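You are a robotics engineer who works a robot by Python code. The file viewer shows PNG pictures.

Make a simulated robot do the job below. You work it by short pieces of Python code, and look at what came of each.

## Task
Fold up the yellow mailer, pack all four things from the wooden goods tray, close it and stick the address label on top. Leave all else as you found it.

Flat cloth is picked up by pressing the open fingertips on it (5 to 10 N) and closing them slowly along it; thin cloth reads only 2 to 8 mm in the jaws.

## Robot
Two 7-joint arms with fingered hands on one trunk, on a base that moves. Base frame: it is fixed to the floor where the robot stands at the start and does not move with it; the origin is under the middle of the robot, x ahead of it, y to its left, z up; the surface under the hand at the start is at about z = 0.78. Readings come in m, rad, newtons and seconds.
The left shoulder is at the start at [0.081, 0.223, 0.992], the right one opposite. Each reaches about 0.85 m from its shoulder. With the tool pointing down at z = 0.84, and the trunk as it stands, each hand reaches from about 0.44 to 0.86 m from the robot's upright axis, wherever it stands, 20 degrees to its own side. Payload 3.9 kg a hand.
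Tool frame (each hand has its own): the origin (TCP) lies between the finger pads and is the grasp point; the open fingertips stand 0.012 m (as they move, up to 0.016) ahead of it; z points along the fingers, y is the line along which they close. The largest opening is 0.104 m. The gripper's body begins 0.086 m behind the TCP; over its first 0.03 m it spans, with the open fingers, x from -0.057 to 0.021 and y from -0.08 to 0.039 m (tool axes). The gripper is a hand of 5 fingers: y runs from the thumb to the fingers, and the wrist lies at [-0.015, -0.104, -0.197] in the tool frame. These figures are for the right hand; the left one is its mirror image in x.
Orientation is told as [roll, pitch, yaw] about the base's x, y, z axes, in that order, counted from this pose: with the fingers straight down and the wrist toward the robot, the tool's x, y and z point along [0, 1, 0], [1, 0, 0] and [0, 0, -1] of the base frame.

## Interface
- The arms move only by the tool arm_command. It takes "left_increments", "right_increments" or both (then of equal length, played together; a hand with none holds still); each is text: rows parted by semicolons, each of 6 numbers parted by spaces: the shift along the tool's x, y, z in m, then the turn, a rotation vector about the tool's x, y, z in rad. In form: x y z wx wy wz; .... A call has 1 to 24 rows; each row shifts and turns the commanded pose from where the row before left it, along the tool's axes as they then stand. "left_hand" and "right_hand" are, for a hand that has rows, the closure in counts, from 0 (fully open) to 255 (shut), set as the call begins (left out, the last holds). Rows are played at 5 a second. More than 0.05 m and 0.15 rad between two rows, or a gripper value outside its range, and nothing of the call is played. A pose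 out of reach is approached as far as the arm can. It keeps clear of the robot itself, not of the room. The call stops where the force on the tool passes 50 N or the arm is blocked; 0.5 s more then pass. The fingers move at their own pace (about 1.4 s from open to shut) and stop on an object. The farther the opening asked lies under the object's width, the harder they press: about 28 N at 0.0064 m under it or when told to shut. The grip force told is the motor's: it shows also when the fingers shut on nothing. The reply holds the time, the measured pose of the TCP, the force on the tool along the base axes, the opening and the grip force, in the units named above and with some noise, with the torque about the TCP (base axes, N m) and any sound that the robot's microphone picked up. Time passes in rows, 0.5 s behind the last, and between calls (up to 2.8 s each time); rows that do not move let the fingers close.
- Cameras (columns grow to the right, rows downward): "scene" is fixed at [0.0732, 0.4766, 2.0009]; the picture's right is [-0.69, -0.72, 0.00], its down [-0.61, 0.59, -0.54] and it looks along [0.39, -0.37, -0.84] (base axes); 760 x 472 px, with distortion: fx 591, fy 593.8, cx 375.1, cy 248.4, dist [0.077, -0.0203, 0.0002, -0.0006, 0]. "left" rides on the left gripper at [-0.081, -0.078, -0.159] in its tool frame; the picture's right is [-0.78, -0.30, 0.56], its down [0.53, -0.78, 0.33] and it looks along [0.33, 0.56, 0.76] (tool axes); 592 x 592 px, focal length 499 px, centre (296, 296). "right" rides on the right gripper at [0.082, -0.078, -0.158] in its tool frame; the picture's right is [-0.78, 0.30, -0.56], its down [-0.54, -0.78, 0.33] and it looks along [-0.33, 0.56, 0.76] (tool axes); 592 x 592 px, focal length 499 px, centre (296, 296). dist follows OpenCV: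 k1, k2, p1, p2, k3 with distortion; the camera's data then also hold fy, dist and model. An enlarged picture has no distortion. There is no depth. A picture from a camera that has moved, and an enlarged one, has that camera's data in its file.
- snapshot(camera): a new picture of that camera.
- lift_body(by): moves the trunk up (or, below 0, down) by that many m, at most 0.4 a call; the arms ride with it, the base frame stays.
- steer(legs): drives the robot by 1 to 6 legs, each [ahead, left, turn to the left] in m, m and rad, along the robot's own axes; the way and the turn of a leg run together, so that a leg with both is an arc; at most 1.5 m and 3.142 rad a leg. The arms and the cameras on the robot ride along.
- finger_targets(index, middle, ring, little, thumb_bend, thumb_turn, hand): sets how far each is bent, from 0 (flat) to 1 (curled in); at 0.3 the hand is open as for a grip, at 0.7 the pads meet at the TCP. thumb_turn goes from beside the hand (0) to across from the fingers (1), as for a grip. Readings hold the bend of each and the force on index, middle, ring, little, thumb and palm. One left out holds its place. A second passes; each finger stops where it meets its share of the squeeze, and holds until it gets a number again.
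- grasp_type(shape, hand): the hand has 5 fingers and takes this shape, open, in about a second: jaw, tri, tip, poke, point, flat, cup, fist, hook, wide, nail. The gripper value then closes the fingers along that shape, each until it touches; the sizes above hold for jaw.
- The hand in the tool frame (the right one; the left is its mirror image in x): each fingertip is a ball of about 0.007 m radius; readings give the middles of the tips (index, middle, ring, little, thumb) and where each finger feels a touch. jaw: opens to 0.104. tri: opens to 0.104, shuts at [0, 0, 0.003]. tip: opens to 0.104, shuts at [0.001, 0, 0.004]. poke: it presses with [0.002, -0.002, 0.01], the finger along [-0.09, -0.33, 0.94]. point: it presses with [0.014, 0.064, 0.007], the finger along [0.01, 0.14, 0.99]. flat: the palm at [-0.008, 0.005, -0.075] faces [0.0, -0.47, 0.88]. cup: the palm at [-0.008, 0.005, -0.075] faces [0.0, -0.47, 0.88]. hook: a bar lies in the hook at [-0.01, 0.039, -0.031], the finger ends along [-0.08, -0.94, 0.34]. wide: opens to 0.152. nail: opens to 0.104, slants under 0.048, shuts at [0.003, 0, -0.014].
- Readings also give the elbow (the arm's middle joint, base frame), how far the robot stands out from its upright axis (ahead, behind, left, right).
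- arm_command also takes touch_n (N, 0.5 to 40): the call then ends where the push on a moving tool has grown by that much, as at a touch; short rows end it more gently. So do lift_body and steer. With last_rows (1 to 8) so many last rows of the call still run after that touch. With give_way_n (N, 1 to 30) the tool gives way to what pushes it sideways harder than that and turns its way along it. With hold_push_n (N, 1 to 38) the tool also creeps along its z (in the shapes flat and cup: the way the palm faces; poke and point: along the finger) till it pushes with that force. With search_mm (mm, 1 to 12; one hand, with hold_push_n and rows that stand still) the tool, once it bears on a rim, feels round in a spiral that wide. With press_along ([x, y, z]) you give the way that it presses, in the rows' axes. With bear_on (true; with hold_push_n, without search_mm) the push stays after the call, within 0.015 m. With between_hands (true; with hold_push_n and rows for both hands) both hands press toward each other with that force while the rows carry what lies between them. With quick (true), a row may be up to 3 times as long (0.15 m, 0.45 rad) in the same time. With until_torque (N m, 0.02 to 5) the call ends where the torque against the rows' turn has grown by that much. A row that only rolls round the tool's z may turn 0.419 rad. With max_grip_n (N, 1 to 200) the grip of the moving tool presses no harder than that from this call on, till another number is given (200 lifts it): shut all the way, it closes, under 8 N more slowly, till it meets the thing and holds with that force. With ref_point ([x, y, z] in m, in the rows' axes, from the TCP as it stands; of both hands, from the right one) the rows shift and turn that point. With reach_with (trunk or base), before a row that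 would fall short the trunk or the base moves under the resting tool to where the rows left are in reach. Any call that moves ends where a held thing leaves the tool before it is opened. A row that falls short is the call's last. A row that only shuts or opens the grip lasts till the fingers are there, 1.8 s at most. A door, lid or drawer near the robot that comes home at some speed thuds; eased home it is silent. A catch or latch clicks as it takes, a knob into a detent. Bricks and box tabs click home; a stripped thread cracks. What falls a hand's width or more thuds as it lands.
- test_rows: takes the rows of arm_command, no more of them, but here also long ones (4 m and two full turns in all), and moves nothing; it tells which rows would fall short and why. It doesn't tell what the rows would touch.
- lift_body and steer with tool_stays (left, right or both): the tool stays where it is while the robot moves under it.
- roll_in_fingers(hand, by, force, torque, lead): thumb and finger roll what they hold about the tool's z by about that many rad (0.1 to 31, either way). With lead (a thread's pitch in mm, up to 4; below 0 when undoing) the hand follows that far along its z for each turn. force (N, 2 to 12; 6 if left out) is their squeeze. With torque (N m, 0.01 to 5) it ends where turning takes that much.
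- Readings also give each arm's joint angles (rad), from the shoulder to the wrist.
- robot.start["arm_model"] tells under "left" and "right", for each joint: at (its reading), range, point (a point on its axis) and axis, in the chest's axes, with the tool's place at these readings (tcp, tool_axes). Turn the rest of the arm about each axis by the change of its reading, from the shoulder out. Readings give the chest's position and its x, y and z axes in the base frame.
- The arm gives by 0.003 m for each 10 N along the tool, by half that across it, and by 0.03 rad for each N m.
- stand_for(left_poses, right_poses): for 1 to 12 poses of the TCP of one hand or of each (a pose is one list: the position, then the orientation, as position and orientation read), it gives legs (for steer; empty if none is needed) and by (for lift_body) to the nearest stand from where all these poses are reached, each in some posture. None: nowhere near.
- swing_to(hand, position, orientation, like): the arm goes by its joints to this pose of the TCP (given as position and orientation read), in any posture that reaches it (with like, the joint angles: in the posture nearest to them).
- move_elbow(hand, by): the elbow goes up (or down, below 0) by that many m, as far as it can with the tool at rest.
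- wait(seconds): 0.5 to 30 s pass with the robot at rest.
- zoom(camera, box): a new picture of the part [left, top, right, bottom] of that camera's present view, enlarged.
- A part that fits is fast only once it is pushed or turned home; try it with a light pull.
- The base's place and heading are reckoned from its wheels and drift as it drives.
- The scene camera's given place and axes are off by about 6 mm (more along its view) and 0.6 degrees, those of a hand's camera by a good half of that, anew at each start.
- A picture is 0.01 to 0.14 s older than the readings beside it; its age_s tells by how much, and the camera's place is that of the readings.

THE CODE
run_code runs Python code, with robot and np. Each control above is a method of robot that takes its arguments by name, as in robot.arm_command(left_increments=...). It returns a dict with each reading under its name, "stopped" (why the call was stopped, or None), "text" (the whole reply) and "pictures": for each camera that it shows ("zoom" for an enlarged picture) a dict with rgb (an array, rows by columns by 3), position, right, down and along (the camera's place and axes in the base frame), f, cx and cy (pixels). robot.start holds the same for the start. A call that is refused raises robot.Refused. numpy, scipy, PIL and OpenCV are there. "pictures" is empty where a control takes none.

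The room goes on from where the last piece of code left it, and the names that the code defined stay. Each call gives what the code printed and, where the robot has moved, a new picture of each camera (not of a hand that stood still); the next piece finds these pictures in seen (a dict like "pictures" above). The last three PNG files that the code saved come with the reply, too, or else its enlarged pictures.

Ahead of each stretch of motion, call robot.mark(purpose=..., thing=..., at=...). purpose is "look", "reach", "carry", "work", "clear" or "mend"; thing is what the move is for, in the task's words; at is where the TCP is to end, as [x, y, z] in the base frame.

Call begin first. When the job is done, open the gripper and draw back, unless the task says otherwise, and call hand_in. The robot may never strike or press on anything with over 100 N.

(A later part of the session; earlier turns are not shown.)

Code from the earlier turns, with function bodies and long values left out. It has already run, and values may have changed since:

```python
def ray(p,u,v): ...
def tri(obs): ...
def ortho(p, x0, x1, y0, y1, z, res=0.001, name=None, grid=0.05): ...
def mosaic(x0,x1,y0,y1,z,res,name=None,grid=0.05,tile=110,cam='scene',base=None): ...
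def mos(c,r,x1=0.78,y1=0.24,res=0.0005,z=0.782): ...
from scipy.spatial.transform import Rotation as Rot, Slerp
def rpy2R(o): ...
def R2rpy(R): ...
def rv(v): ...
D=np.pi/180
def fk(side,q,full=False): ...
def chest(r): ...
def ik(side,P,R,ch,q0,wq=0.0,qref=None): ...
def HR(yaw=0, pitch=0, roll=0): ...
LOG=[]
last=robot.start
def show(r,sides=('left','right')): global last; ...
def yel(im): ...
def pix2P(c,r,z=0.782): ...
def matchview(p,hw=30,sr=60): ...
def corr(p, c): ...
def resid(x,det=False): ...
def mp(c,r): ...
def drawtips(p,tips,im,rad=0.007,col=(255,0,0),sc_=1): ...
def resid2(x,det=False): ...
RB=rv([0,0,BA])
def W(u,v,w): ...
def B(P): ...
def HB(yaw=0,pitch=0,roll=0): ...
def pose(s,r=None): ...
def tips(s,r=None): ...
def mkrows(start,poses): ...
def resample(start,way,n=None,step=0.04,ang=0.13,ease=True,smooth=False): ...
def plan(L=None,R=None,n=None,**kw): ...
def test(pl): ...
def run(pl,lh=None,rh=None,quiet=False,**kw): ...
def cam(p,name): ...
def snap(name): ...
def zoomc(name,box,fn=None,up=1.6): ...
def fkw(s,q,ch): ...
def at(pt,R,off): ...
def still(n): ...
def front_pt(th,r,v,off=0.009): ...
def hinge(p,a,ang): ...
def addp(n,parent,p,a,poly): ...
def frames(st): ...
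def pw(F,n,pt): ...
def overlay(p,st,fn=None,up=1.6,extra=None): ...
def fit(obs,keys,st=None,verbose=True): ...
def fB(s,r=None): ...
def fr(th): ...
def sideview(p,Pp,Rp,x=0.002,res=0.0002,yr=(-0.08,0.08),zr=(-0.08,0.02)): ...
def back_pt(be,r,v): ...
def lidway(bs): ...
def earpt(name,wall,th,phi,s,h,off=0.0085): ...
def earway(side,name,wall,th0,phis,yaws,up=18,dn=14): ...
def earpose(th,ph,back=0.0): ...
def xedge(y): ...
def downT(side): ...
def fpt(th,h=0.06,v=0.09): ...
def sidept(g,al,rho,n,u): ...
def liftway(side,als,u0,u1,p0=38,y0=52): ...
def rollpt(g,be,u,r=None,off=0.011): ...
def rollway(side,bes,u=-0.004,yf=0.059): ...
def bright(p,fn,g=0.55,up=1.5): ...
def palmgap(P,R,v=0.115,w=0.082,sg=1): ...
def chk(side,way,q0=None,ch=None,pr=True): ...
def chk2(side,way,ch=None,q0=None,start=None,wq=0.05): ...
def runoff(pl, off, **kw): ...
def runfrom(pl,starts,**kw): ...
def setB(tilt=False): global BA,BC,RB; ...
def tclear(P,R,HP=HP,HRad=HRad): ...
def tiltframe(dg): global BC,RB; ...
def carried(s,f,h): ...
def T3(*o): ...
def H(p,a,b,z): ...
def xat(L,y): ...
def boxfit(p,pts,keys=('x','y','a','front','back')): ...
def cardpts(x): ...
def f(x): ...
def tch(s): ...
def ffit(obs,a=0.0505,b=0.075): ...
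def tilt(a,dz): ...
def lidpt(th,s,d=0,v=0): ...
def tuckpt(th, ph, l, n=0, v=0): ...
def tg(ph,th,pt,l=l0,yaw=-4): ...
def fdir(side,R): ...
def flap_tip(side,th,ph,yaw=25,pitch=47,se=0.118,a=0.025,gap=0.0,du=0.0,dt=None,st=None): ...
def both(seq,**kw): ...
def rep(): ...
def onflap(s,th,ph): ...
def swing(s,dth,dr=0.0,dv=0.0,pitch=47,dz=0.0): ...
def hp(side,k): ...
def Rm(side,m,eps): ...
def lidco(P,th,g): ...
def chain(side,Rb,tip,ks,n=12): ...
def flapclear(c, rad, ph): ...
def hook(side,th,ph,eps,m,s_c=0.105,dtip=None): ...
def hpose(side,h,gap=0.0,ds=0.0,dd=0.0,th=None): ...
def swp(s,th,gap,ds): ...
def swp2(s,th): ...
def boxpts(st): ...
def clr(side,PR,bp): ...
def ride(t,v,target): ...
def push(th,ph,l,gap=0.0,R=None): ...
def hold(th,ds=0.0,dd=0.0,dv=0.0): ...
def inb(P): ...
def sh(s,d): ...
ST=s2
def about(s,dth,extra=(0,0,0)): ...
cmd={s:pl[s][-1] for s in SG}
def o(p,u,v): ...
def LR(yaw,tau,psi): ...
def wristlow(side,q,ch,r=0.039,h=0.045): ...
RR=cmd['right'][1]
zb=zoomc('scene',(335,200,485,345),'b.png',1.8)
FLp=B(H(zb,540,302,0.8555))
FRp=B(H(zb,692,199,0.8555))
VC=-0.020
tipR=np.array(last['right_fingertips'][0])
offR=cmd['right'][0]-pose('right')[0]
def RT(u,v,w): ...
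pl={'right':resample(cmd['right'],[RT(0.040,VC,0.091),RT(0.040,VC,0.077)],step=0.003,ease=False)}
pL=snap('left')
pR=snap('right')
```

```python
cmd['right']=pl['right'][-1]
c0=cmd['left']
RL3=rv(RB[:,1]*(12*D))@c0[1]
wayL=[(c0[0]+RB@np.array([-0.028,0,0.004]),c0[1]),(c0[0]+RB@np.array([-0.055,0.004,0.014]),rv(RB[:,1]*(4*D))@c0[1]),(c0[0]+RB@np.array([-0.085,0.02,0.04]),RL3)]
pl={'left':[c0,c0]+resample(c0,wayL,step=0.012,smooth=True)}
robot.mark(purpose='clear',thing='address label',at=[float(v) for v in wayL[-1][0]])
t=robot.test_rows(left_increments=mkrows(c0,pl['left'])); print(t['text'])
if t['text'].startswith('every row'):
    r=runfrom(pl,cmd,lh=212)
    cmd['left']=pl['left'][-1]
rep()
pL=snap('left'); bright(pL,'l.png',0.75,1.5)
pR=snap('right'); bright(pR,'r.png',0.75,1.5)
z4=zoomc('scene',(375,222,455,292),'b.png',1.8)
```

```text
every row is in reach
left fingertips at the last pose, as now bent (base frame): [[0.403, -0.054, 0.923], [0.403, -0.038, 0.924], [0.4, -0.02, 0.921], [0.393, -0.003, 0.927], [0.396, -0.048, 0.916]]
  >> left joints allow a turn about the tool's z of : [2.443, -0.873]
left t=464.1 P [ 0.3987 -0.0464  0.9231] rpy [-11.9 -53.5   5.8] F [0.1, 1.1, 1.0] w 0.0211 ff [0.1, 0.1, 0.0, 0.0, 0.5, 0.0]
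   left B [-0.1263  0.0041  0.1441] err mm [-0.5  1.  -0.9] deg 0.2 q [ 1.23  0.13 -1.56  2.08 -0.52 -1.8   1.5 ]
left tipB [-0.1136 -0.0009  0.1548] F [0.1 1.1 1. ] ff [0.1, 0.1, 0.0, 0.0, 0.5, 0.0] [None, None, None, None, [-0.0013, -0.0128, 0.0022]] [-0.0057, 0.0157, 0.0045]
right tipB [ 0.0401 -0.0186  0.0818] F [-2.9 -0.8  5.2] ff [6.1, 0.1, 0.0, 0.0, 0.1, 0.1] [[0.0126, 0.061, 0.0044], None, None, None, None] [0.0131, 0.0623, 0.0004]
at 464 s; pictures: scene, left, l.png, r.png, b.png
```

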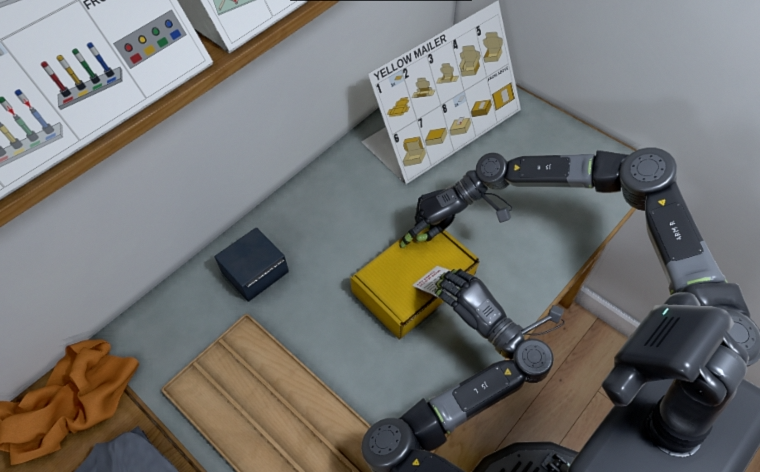

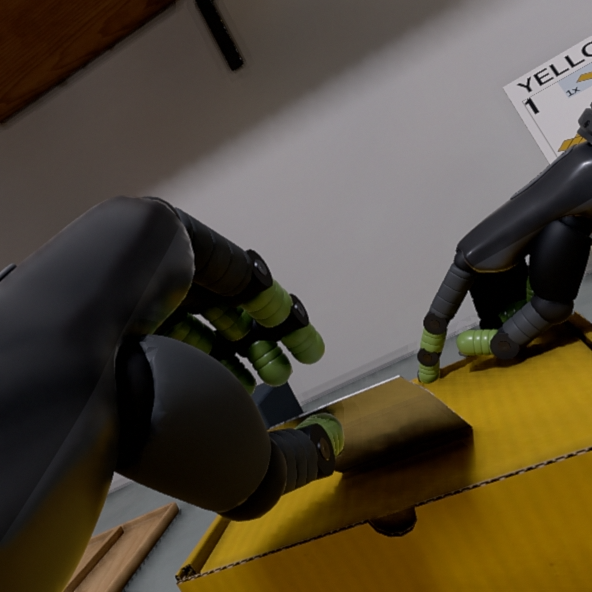

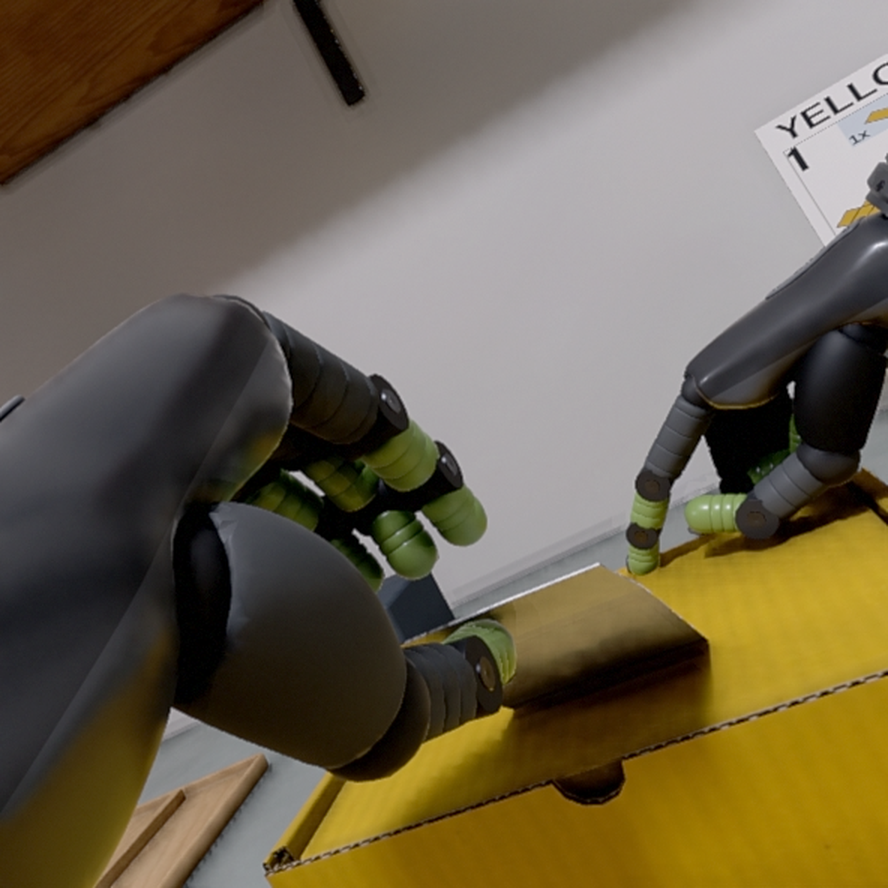

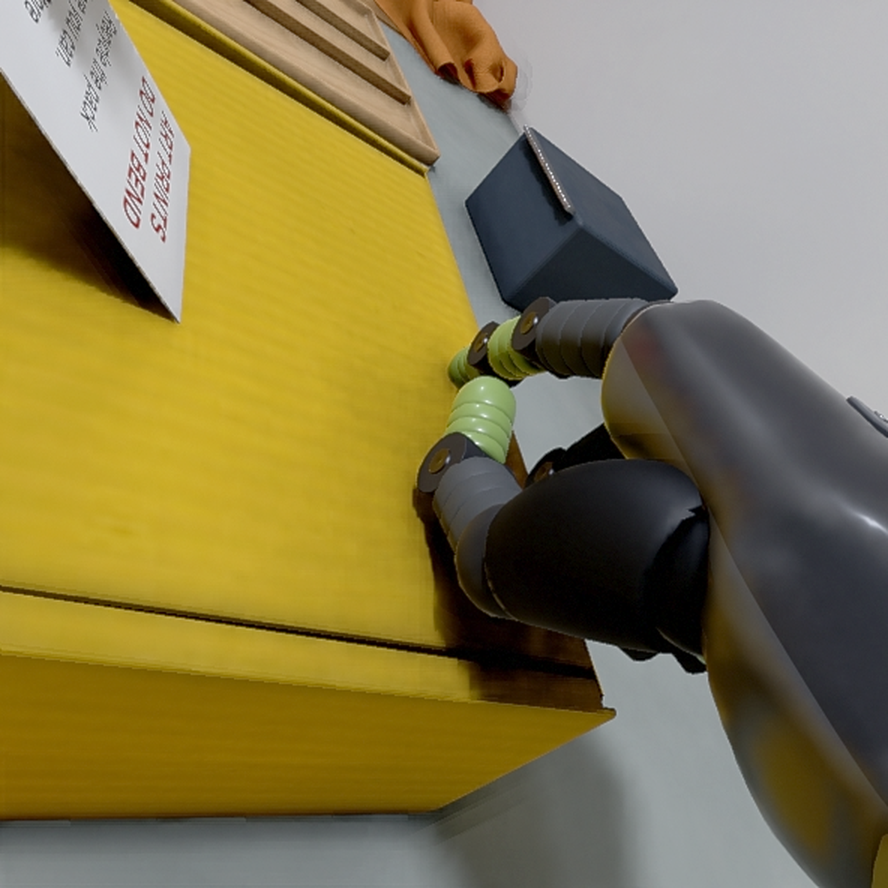

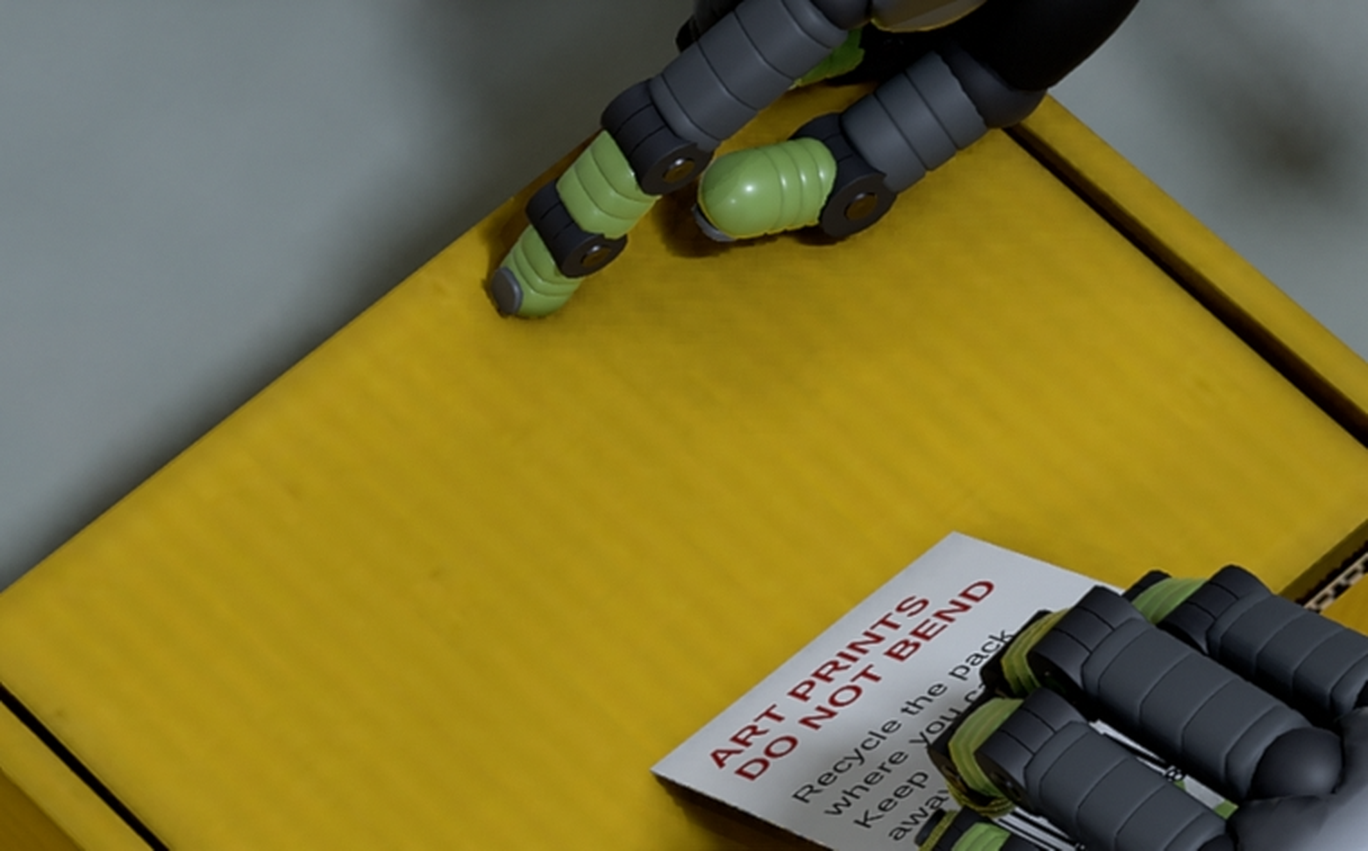

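```python
print(last['text'])
zl=zoomc('left',(250,320,490,520),'a.png',1.8)
zb=zoomc('scene',(335,200,495,355),'b.png',1.8)
zt=zoomc('left',(270,370,380,480),'c.png',1.8)
```

```text
clock: 464.1
left_position: [0.3987, -0.0464, 0.9231]
left_orientation: [-0.208, -0.933, 0.102]
left_contact_force: [0.1, 1.1, 1.0]
left_wrist_torque: [0.0, -0.01, -0.04]
left_gripper_width: 0.0211
left_gripper_force: 0.0
left_shape: jaw
left_bend: [0.63, 0.64, 0.64, 0.63, 0.6, 1.0]
left_finger forces: [0.1, 0.1, 0.0, 0.0, 0.5, 0.0]
left_fingertips: [[-0.0057, 0.0157, 0.0045], [0.0115, 0.0144, 0.0045], [0.0282, 0.0168, 0.0002], [0.0416, 0.0181, -0.0118], [0.0007, -0.0189, 0.002]]
left_touch: [-, -, -, -, [-0.0013, -0.0128, 0.0022]]
left_joint angles: [1.227, 0.133, -1.562, 2.08, -0.525, -1.798, 1.503]
left_elbow: [0.2453, 0.2767, 0.908]
right_position: [0.5532, -0.1314, 0.8393]
right_orientation: [0.001, -0.358, 1.16]
right_contact_force: [-2.9, -0.7, 5.2]
right_wrist_torque: [0.35, -0.1, 0.13]
right_gripper_width: 0.0001
right_gripper_force: 0.0
right_shape: point
right_bend: [0.29, 1.0, 1.0, 1.0, 0.99, 0.87]
right_finger forces: [6.1, 0.1, 0.0, 0.0, 0.1, 0.1]
right_fingertips: [[0.0131, 0.0623, 0.0004], [-0.0102, -0.0075, -0.0574], [-0.0246, -0.0099, -0.0634], [-0.0376, -0.0102, -0.0673], [0.0181, 0.0311, -0.0264]]
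right_touch: [[0.0126, 0.061, 0.0044], -, -, -, -]
right_joint angles: [1.857, 0.744, -2.073, 1.244, -0.243, 0.651, 1.731]
right_elbow: [0.2357, -0.4003, 1.0898]
left joints allow a turn about the tool's z of: [2.443, -0.873]
trunk travel left (down, up): [-0.186, 0.205]
robot x, y, heading: [-0.0862, 0.0177, 0.032]
stands out: [0.685, 0.42, 0.308, 0.508]
chest position: [-0.0707, 0.0189, 1.0683]
chest axes: [[0.9878, 0.035, -0.1515], [-0.0352, 0.9994, 0.0013], [0.1515, 0.0041, 0.9885]]
at 464 s; pictures: a.png, b.png, c.png
```

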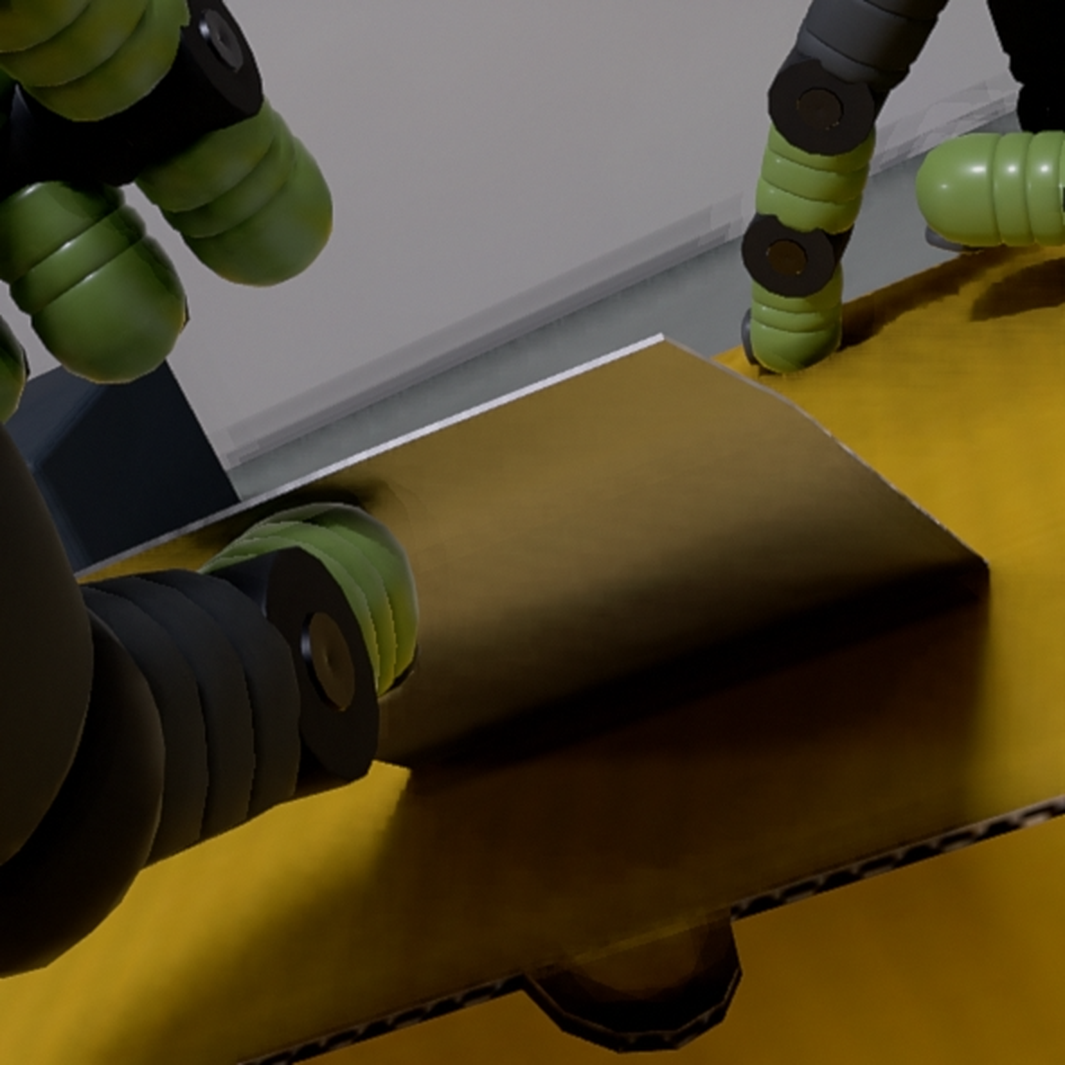

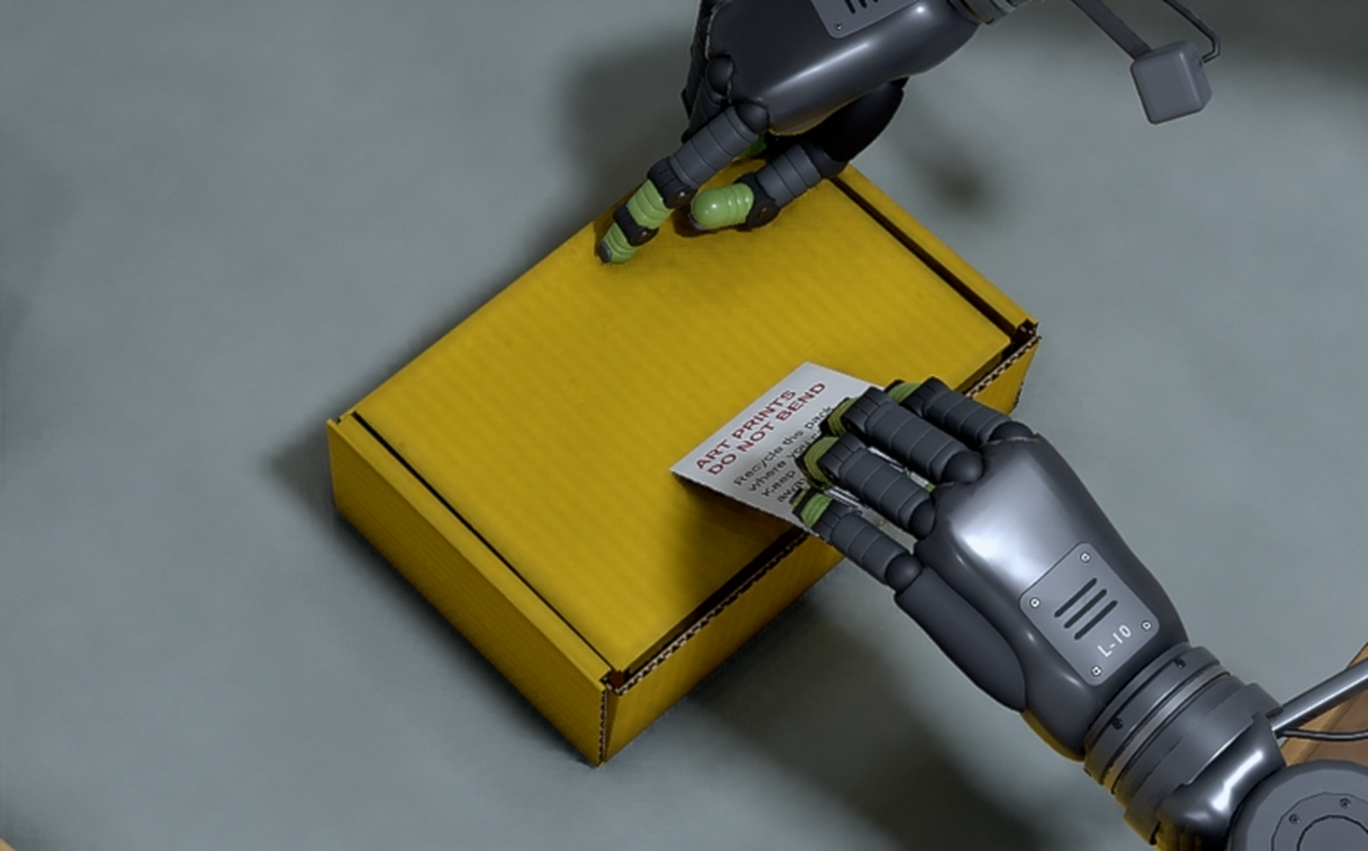

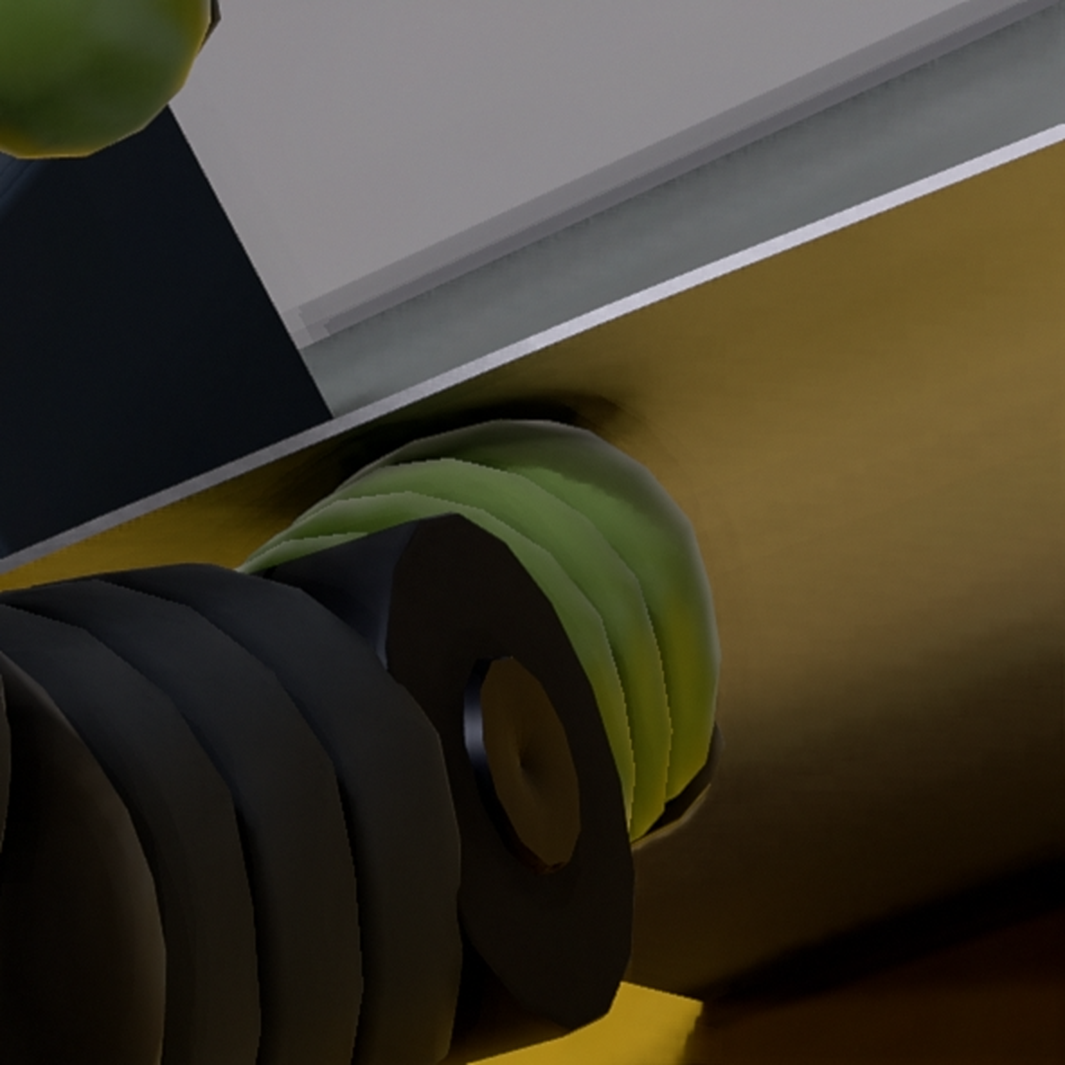

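```python
cs={}
for nm,q,z in [('BL',(357,412),0.855),('FR',(1012,341),0.850),('FL',(615,668),0.850)]:
    cs[nm]=B(H(zb,*q,z)); print(nm,cs[nm].round(4))
p,R=pose('left')
FRw=tri([o(zl,988,568),o(zb,806,362),(pR,179/1.5,321/1.5)]); FLw=tri([o(zl,412,768),o(zb,669,469),(pR,190/1.5,148/1.5)])
print('FR',B(FRw[0]),FRw[1],'FL',B(FLw[0]),FLw[1])
o1,d1=ray(*o(zl,662,337)); o2,d2=ray(*o(zl,795,404))
FRl=tri([o(zl,988,568),o(zb,806,362)])[0]
from scipy.optimize import least_squares
def res(x):
    N=o1+x[0]*d1; K=o2+x[1]*d2
    return [np.linalg.norm(N-K)-0.038,np.linalg.norm(K-FRl)-0.076]
s_=least_squares(res,[0.16,0.2]); N=o1+s_.x[0]*d1; K=o2+s_.x[1]*d2
print(s_.fun,'NR',B(N),'KR',B(K),'tool',R.T@(N-p),R.T@(K-p),R.T@(FRl-p))
print('thumb',B(tips('left')[4]))
# before release
p0_,R0_=LOG[-2]['left_position'],rpy2R(LOG[-2]['left_orientation'])
print('NR before, tool',R0_.T@(W(-0.0535,-0.057,0.108)-np.array(p0_)),LOG[-2]['left_fingertips'][4])
```

```text
BL [0.0586 0.1078 0.076 ]
FR [-0.1001 -0.1096  0.071 ]
FL [-0.0923  0.1109  0.071 ]
FR [-0.0501 -0.0397  0.0744] [0.0005968756066010696, 0.00043142652038602615, 0.00038993630019597324] FL [-0.0464  0.0356  0.0744] [0.00044404762940047205, 0.00035659455766150677, 0.00017931495402144826]
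[0. 0.] NR [-0.143  -0.036   0.1396] KR [-0.1104 -0.0375  0.1202] tool [-0.0399 -0.0164 -0.0065] [-0.0376 -0.0128  0.0313] [-0.0315 -0.0144  0.107 ]
thumb [-0.1358  0.0032  0.1277]
NR before, tool [-0.042  -0.0057 -0.0084] [-0.0002, -0.0078, 0.0022]
at 464 s; pictures: none, as the robot has not moved
```

```python
def on_toolx(pp,u,v,x0,p,R):
    o_,d_=ray(*o(pp,u,v)); ot=R.T@(o_-p); dt=R.T@d_; t=(x0-ot[0])/dt[0]; return ot+t*dt
p0_=np.array(p0_)
for nm,q,x0 in [('IPdisc',(330,660),-0.010),('IPbot',(355,780),-0.009),('IPbot0',(290,800),0.0),('phal',(200,845),-0.002),('mcp',(90,920),0.0),('mcpb',(10,975),0.002),('nail',(400,685),0.0)]:
    t=on_toolx(zl,*q,x0,p,R); print(nm,t.round(4),'at release B',B(p0_+R0_@t).round(4))
for l in LOG[-14:]:
    print(l['clock'],l.get('left_finger forces'),l.get('left_gripper_force'),l.get('right_finger forces'),l.get('left_contact_force'))
```

```text
IPdisc [-0.01   -0.0289 -0.0157] at release B [-0.0676 -0.0264  0.0861]
IPbot [-0.009  -0.0373 -0.0161] at release B [-0.0713 -0.026   0.0785]
IPbot0 [ 0.     -0.0347 -0.0096] at release B [-0.0639 -0.0175  0.0773]
phal [-0.002  -0.0394 -0.0268] at release B [-0.0816 -0.0181  0.08  ]
mcp [ 0.     -0.0437 -0.0385] at release B [-0.0938 -0.0153  0.0806]
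mcpb [ 0.002  -0.0462 -0.045 ] at release B [-0.1007 -0.0129  0.0807]
nail [ 0.     -0.0234  0.0148] at release B [-0.037  -0.0191  0.0778]
431.8 [4.8, 0.0, 0.1, 0.0, 0.0, 0.0] 0.1 [4.0, 0.1, 0.0, 0.1, 0.0, 0.0] [-3.9, 0.9, -0.1]
433.8 [0.0, 0.0, 0.1, 0.0, 0.1, 0.1] 0.0 [3.3, 0.0, 0.0, 0.1, 0.0, 0.0] [-0.2, 0.1, -1.0]
435.4 [0.1, 0.0, 0.0, 0.1, 0.0, 0.0] 0.1 [4.6, 0.0, 0.1, 0.1, 0.1, 0.0] [0.4, 0.4, -0.1]
436.9 [0.0, 0.0, 0.1, 0.1, 0.0, 0.0] 0.1 [0.0, 0.0, 0.0, 0.0, 0.0, 0.1] [0.7, -0.6, 0.8]
437.8 [0.1, 0.0, 0.0, 0.0, 0.0, 0.0] 0.1 [0.1, 0.0, 0.0, 0.0, 0.1, 0.0] [0.6, -0.3, -0.4]
441.2 [0.0, 0.0, 0.0, 0.0, 0.0, 0.1] 0.0 [0.0, 0.0, 0.1, 0.0, 0.1, 0.1] [-1.3, 0.8, -0.3]
443.9 [0.0, 0.0, 0.0, 0.1, 0.1, 0.1] 0.2 [0.0, 0.0, 0.1, 0.0, 0.1, 0.0] [0.5, -0.5, 0.2]
446.1 [6.1, 0.9, 2.8, 0.0, 6.2, 0.0] 9.5 [0.0, 0.1, 0.0, 0.1, 0.0, 0.0] [1.1, -0.8, 4.1]
448.2 [4.4, 1.7, 0.0, 0.1, 6.4, 0.0] 8.8 [0.1, 0.0, 0.1, 0.0, 0.1, 0.0] [0.9, -0.5, -0.4]
450.8 [4.0, 2.0, 0.1, 0.0, 6.1, 0.0] 9.1 [0.1, 0.1, 0.1, 0.1, 0.0, 0.0] [-0.2, 0.0, 0.1]
454.5 [4.6, 2.1, 0.1, 0.0, 6.2, 0.0] 8.8 [0.1, 0.1, 0.0, 0.0, 0.1, 0.0] [0.3, 1.3, -0.2]
457.8 [4.7, 2.1, 0.0, 0.0, 6.2, 0.1] 8.9 [0.0, 0.0, 0.0, 0.0, 0.1, 0.0] [0.2, -0.4, 0.7]
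460.1 [4.6, 2.1, 0.0, 0.0, 6.3, 0.0] 9.1 [4.1, 0.1, 0.0, 0.1, 0.1, 0.1] [0.4, 0.9, 0.4]
464.1 [0.1, 0.1, 0.0, 0.0, 0.5, 0.0] 0.0 [6.1, 0.1, 0.0, 0.0, 0.1, 0.1] [0.1, 1.1, 1.0]
at 464 s; pictures: none, as the robot has not moved
```

```python
c=W(-0.0198,-0.0003,0); ST['x'],ST['y']=float(c[0]),float(c[1]); ST['a']-=1.4; setB()
for nm,q,z in [('BL',(357,412),0.855),('FR',(1012,341),0.850),('FL',(615,668),0.850)]: print(nm,B(H(zb,*q,z)).round(4))
tipR=np.array([0.0137,0.0625,0.0]); offR=np.array([-0.001,0.0005,0.0003])
RR=HR(80,20,0)
def RT(u,v,w,R=None):
    R=RR if R is None else R
    return (W(u,v,w)-R@tipR+offR,R)
wayR=[(cmd['right'][0]+[-0.002,0,0.016],cmd['right'][1]),RT(0.04,-0.082,0.106)]
pl={'right':resample(cmd['right'],wayR,step=0.014,smooth=True)}
pl['left']=[cmd['left']]*len(pl['right'])
t=robot.test_rows(right_increments=mkrows(cmd['right'],pl['right'])); print(t['text'])
if t['text'].startswith('every row'):
    robot.mark(purpose='mend',thing='address label (pinch it again)',at=[float(v) for v in cmd['left'][0]])
    r=runfrom(pl,cmd,lh=255)
    cmd['right']=pl['right'][-1]
rep()
zl=zoomc('left',(250,310,500,560),'a.png',1.8)
zb=zoomc('scene',(335,200,495,355),'b.png',1.8)
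pR=snap('right'); bright(pR,'r.png',0.75,1.8)
```

```text
BL [0.0757 0.11   0.076 ]
FR [-0.0776 -0.1112  0.071 ]
FL [-0.0752  0.1094  0.071 ]
every row is in reach
right fingertips at the last pose, as now bent (base frame): [[0.542, -0.137, 0.884], [0.55, -0.225, 0.915], [0.564, -0.232, 0.919], [0.576, -0.235, 0.923], [0.53, -0.174, 0.899]]
  >> left joints allow a turn about the tool's z of : [2.443, -0.873]
  >> right joints allow a turn about the tool's z of : [0.873, -0.524]
right t=466.2 P [ 0.5455 -0.1984  0.8639] rpy [  0.2 -20.1  79.8] F [-0.3, 0.1, -0.3] w 0.096 ff [0.0, 0.0, 0.0, 0.1, 0.0, 0.0]
left t=466.2 P [ 0.3989 -0.0462  0.9229] rpy [-12.  -53.6   6. ] F [0.3, -1.0, 0.4] w 0.0002 ff [4.9, 2.7, 0.1, 0.1, 6.8, 0.1]
   right B [ 0.047  -0.1434  0.0849] err mm [ 1.9 -1.9 -0. ] deg 0.3 q [ 1.84  0.74 -2.01  0.96 -0.24  1.13  1.56]
   left B [-0.1064  0.002   0.1439] err mm [-0.3  1.2 -1.1] deg 0.2 q [ 1.23  0.13 -1.56  2.08 -0.53 -1.8   1.5 ]
left tipB [-0.1022 -0.0048  0.1451] F [ 0.3 -1.   0.4] ff [4.9, 2.7, 0.1, 0.1, 6.8, 0.1] [[-0.0069, -0.0023, 0.0048], [0.0098, -0.0025, 0.0025], None, None, [-0.0004, -0.0021, 0.0031]] [-0.0068, 0.0028, 0.0033]
right tipB [ 0.0407 -0.0841  0.106 ] F [-0.3  0.1 -0.3] ff [0.0, 0.0, 0.0, 0.1, 0.0, 0.0] None [0.0141, 0.0617, 0.0001]
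at 466 s; pictures: scene, right, left, a.png, b.png, r.png
```

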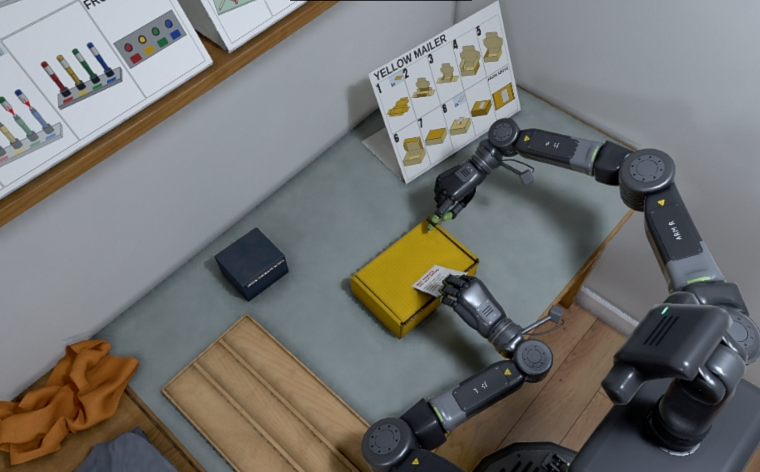

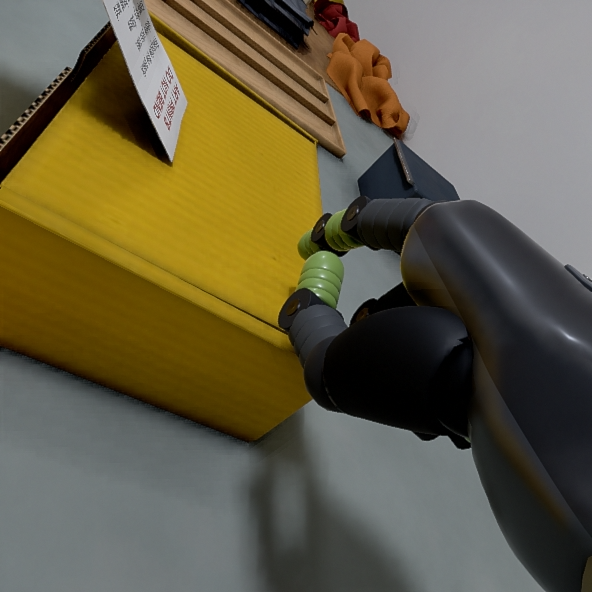

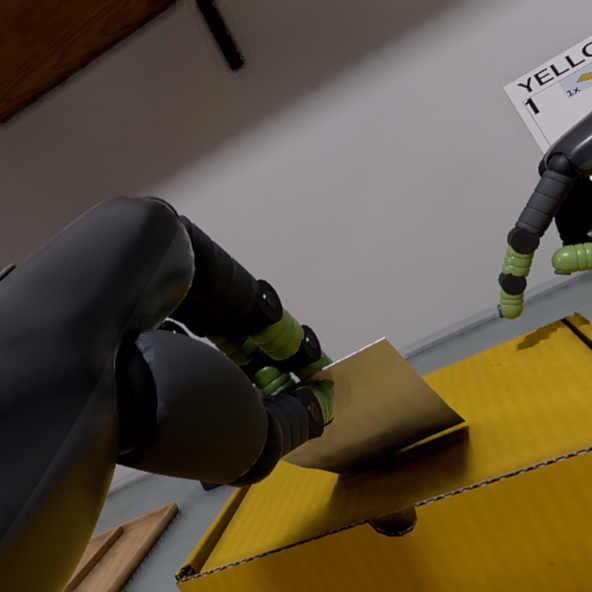

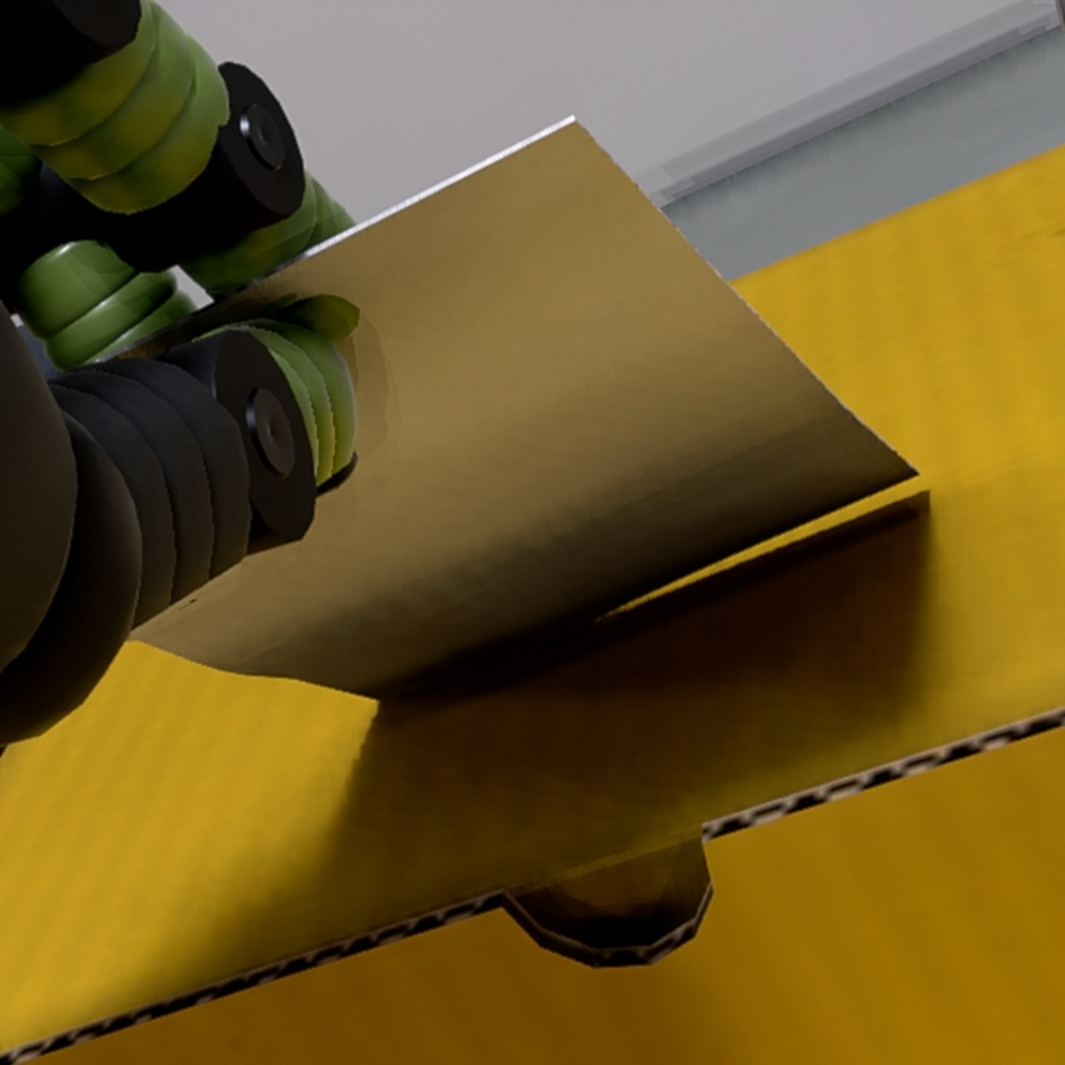

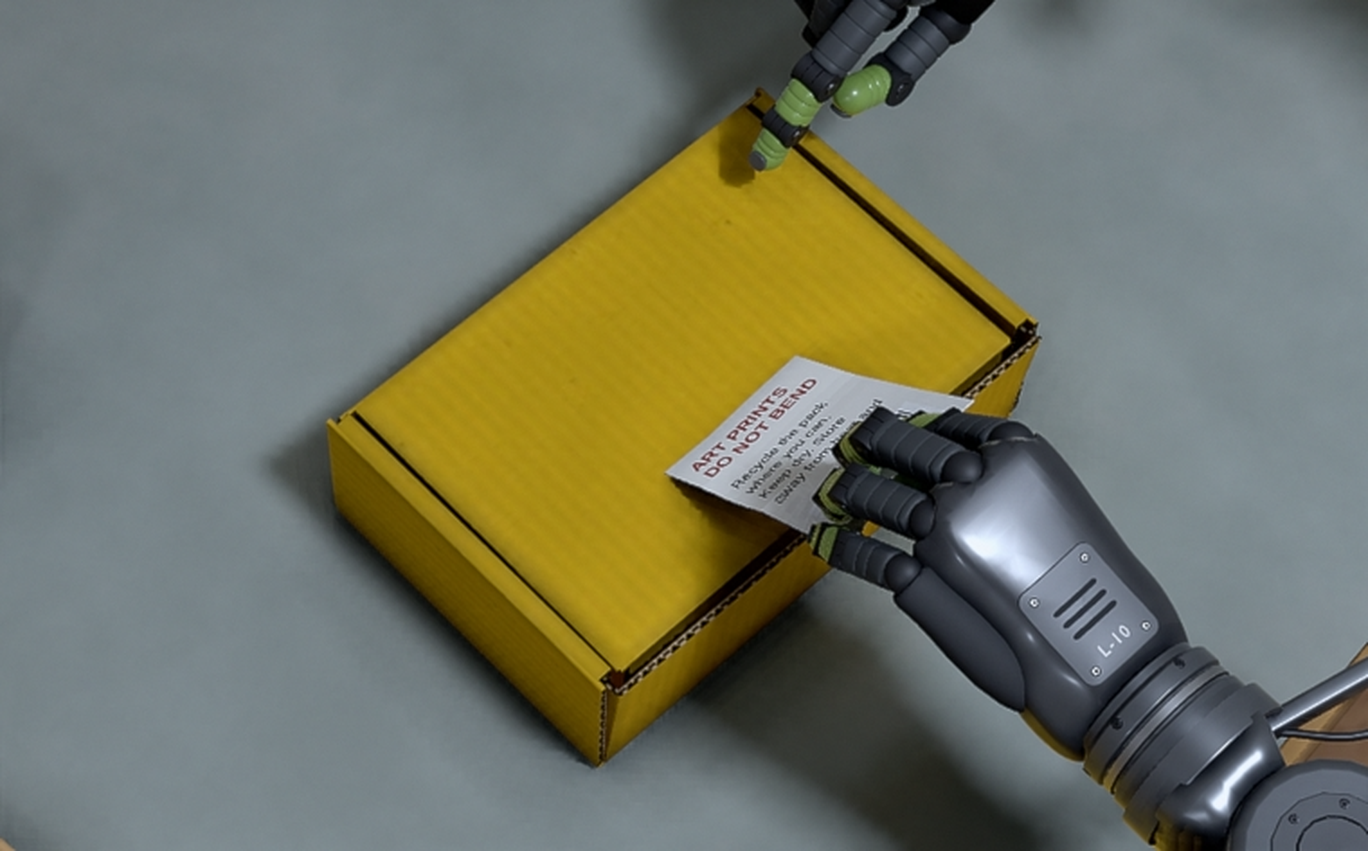

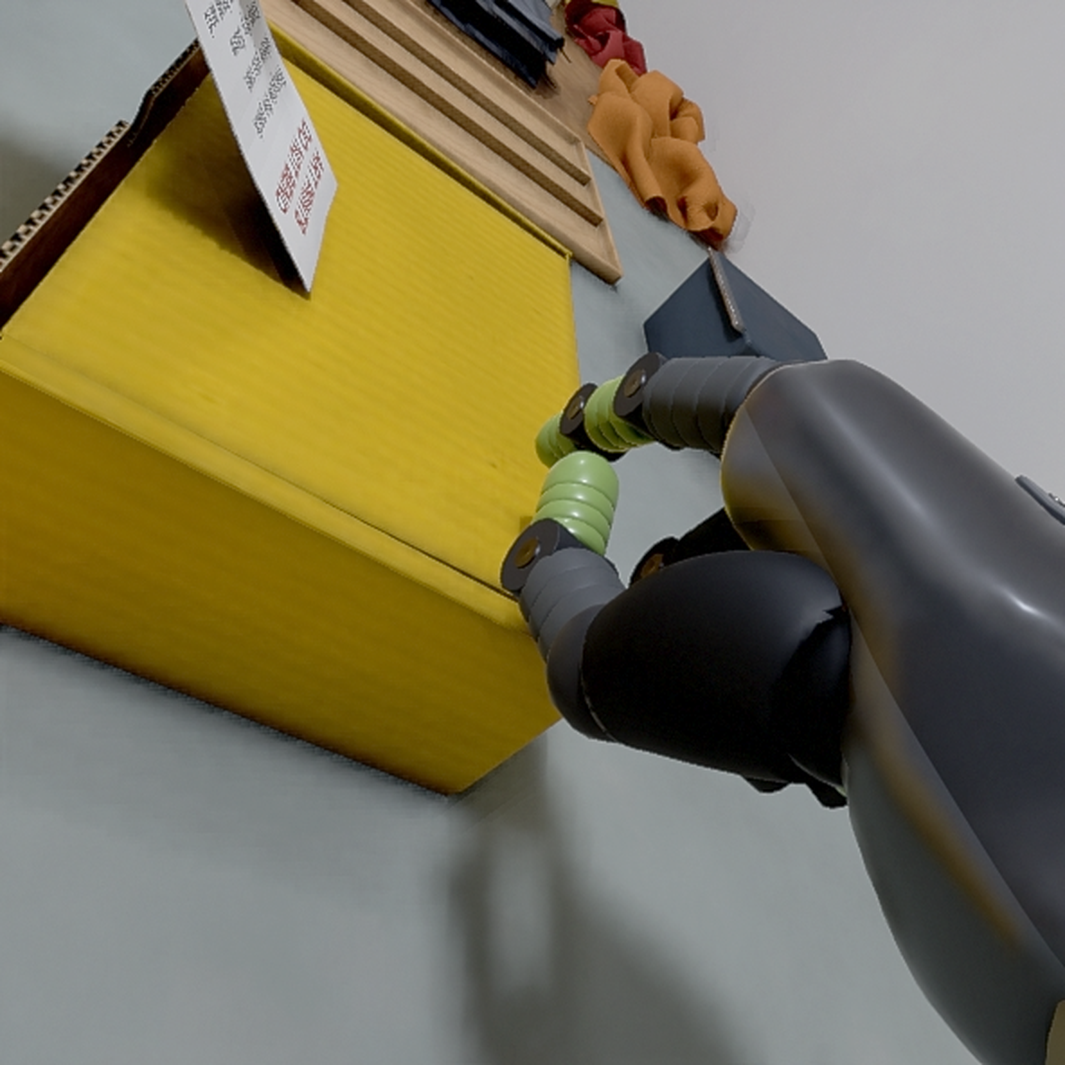

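```python
C={'FL':[o(zl,378,700),o(zb,666,472),o(pR,337,187)],'FR':[o(zl,918,474),o(zb,796,355),o(pR,310,292)],'NR':[o(zl,573,117),o(zb,974,401)]}
Q={}
for k,ob in C.items():
    P,e=tri(ob); Q[k]=P; print(k,B(P).round(4),np.round(np.array(e)*1000,1))
e_=Q['FL']-Q['FR']; e_/=np.linalg.norm(e_); print(RB.T@e_)
ax=np.cross(e_,RB[:,1]); Rc=rv(ax/np.linalg.norm(ax)*np.arcsin(np.linalg.norm(ax)))
RL4=rv(RB[:,1]*(-10*D))@Rc@cmd['left'][1]
offL=cmd['left'][0]-pose('left')[0]
VL=-0.018
wayL=[(W(-0.098,0.0,0.166)+offL,Slerp([0,1],Rot.from_matrix([cmd['left'][1],RL4]))(0.45).as_matrix()),(W(-0.05,-0.012,0.168)+offL,RL4),(W(-0.020,VL,0.156)+offL,RL4)]
pl={'left':resample(cmd['left'],wayL,step=0.014,ang=0.05,smooth=True)}
t=robot.test_rows(left_increments=mkrows(cmd['left'],pl['left'])); print(t['text'],len(pl['left']))
if t['text'].startswith('every row'):
    robot.mark(purpose='mend',thing='address label (bring it back over the lid)',at=[float(v) for v in wayL[-1][0]])
    r=runfrom(pl,cmd); cmd['left']=pl['left'][-1]
rep()
zl=zoomc('left',(250,310,500,560),'a.png',1.8)
zb=zoomc('scene',(335,200,495,355),'b.png',1.8)
pR=snap('right'); bright(pR,'r.png',0.75,1.8)
```

```text
FL [-0.0274  0.037   0.0733] [1.6 0.8 1.4]
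FR [-0.0249 -0.0384  0.0762] [1.  0.6 0.8]
NR [-0.1126 -0.0382  0.1512] [0.1 0.1]
[-0.0324  0.9988 -0.0377]
every row is in reach
left fingertips at the last pose, as now bent (base frame): [[0.488, -0.079, 0.937], [0.49, -0.061, 0.936], [0.487, -0.043, 0.934], [0.479, -0.027, 0.939], [0.483, -0.072, 0.929]] 10
  >> left joints allow a turn about the tool's z of : [2.443, -1.396]
left t=468.6 P [ 0.4839 -0.0715  0.9363] rpy [-10.3 -63.7   3.3] F [0.3, 0.0, -0.5] w 0.0002 ff [4.7, 2.5, 0.0, 0.1, 6.7, 0.1]
   left B [-0.0203 -0.0194  0.1573] err mm [-0.7 -0.2  0.2] deg 0.4 q [ 1.3   0.11 -1.58  1.77 -0.62 -1.52  1.63]
left tipB [-0.0165 -0.0264  0.1589] F [ 0.3  0.  -0.5] ff [4.7, 2.5, 0.0, 0.1, 6.7, 0.1] [[-0.0066, -0.0014, 0.003], [0.0107, -0.0021, 0.0027], None, None, [-0.0017, -0.0018, 0.0031]] [-0.0068, 0.0028, 0.0033]
right tipB [ 0.0407 -0.0838  0.1056] F [0.5 0.8 0.7] ff [0.0, 0.0, 0.0, 0.0, 0.1, 0.0] None [0.0141, 0.0617, 0.0001]
at 469 s; pictures: scene, left, a.png, b.png, r.png
```

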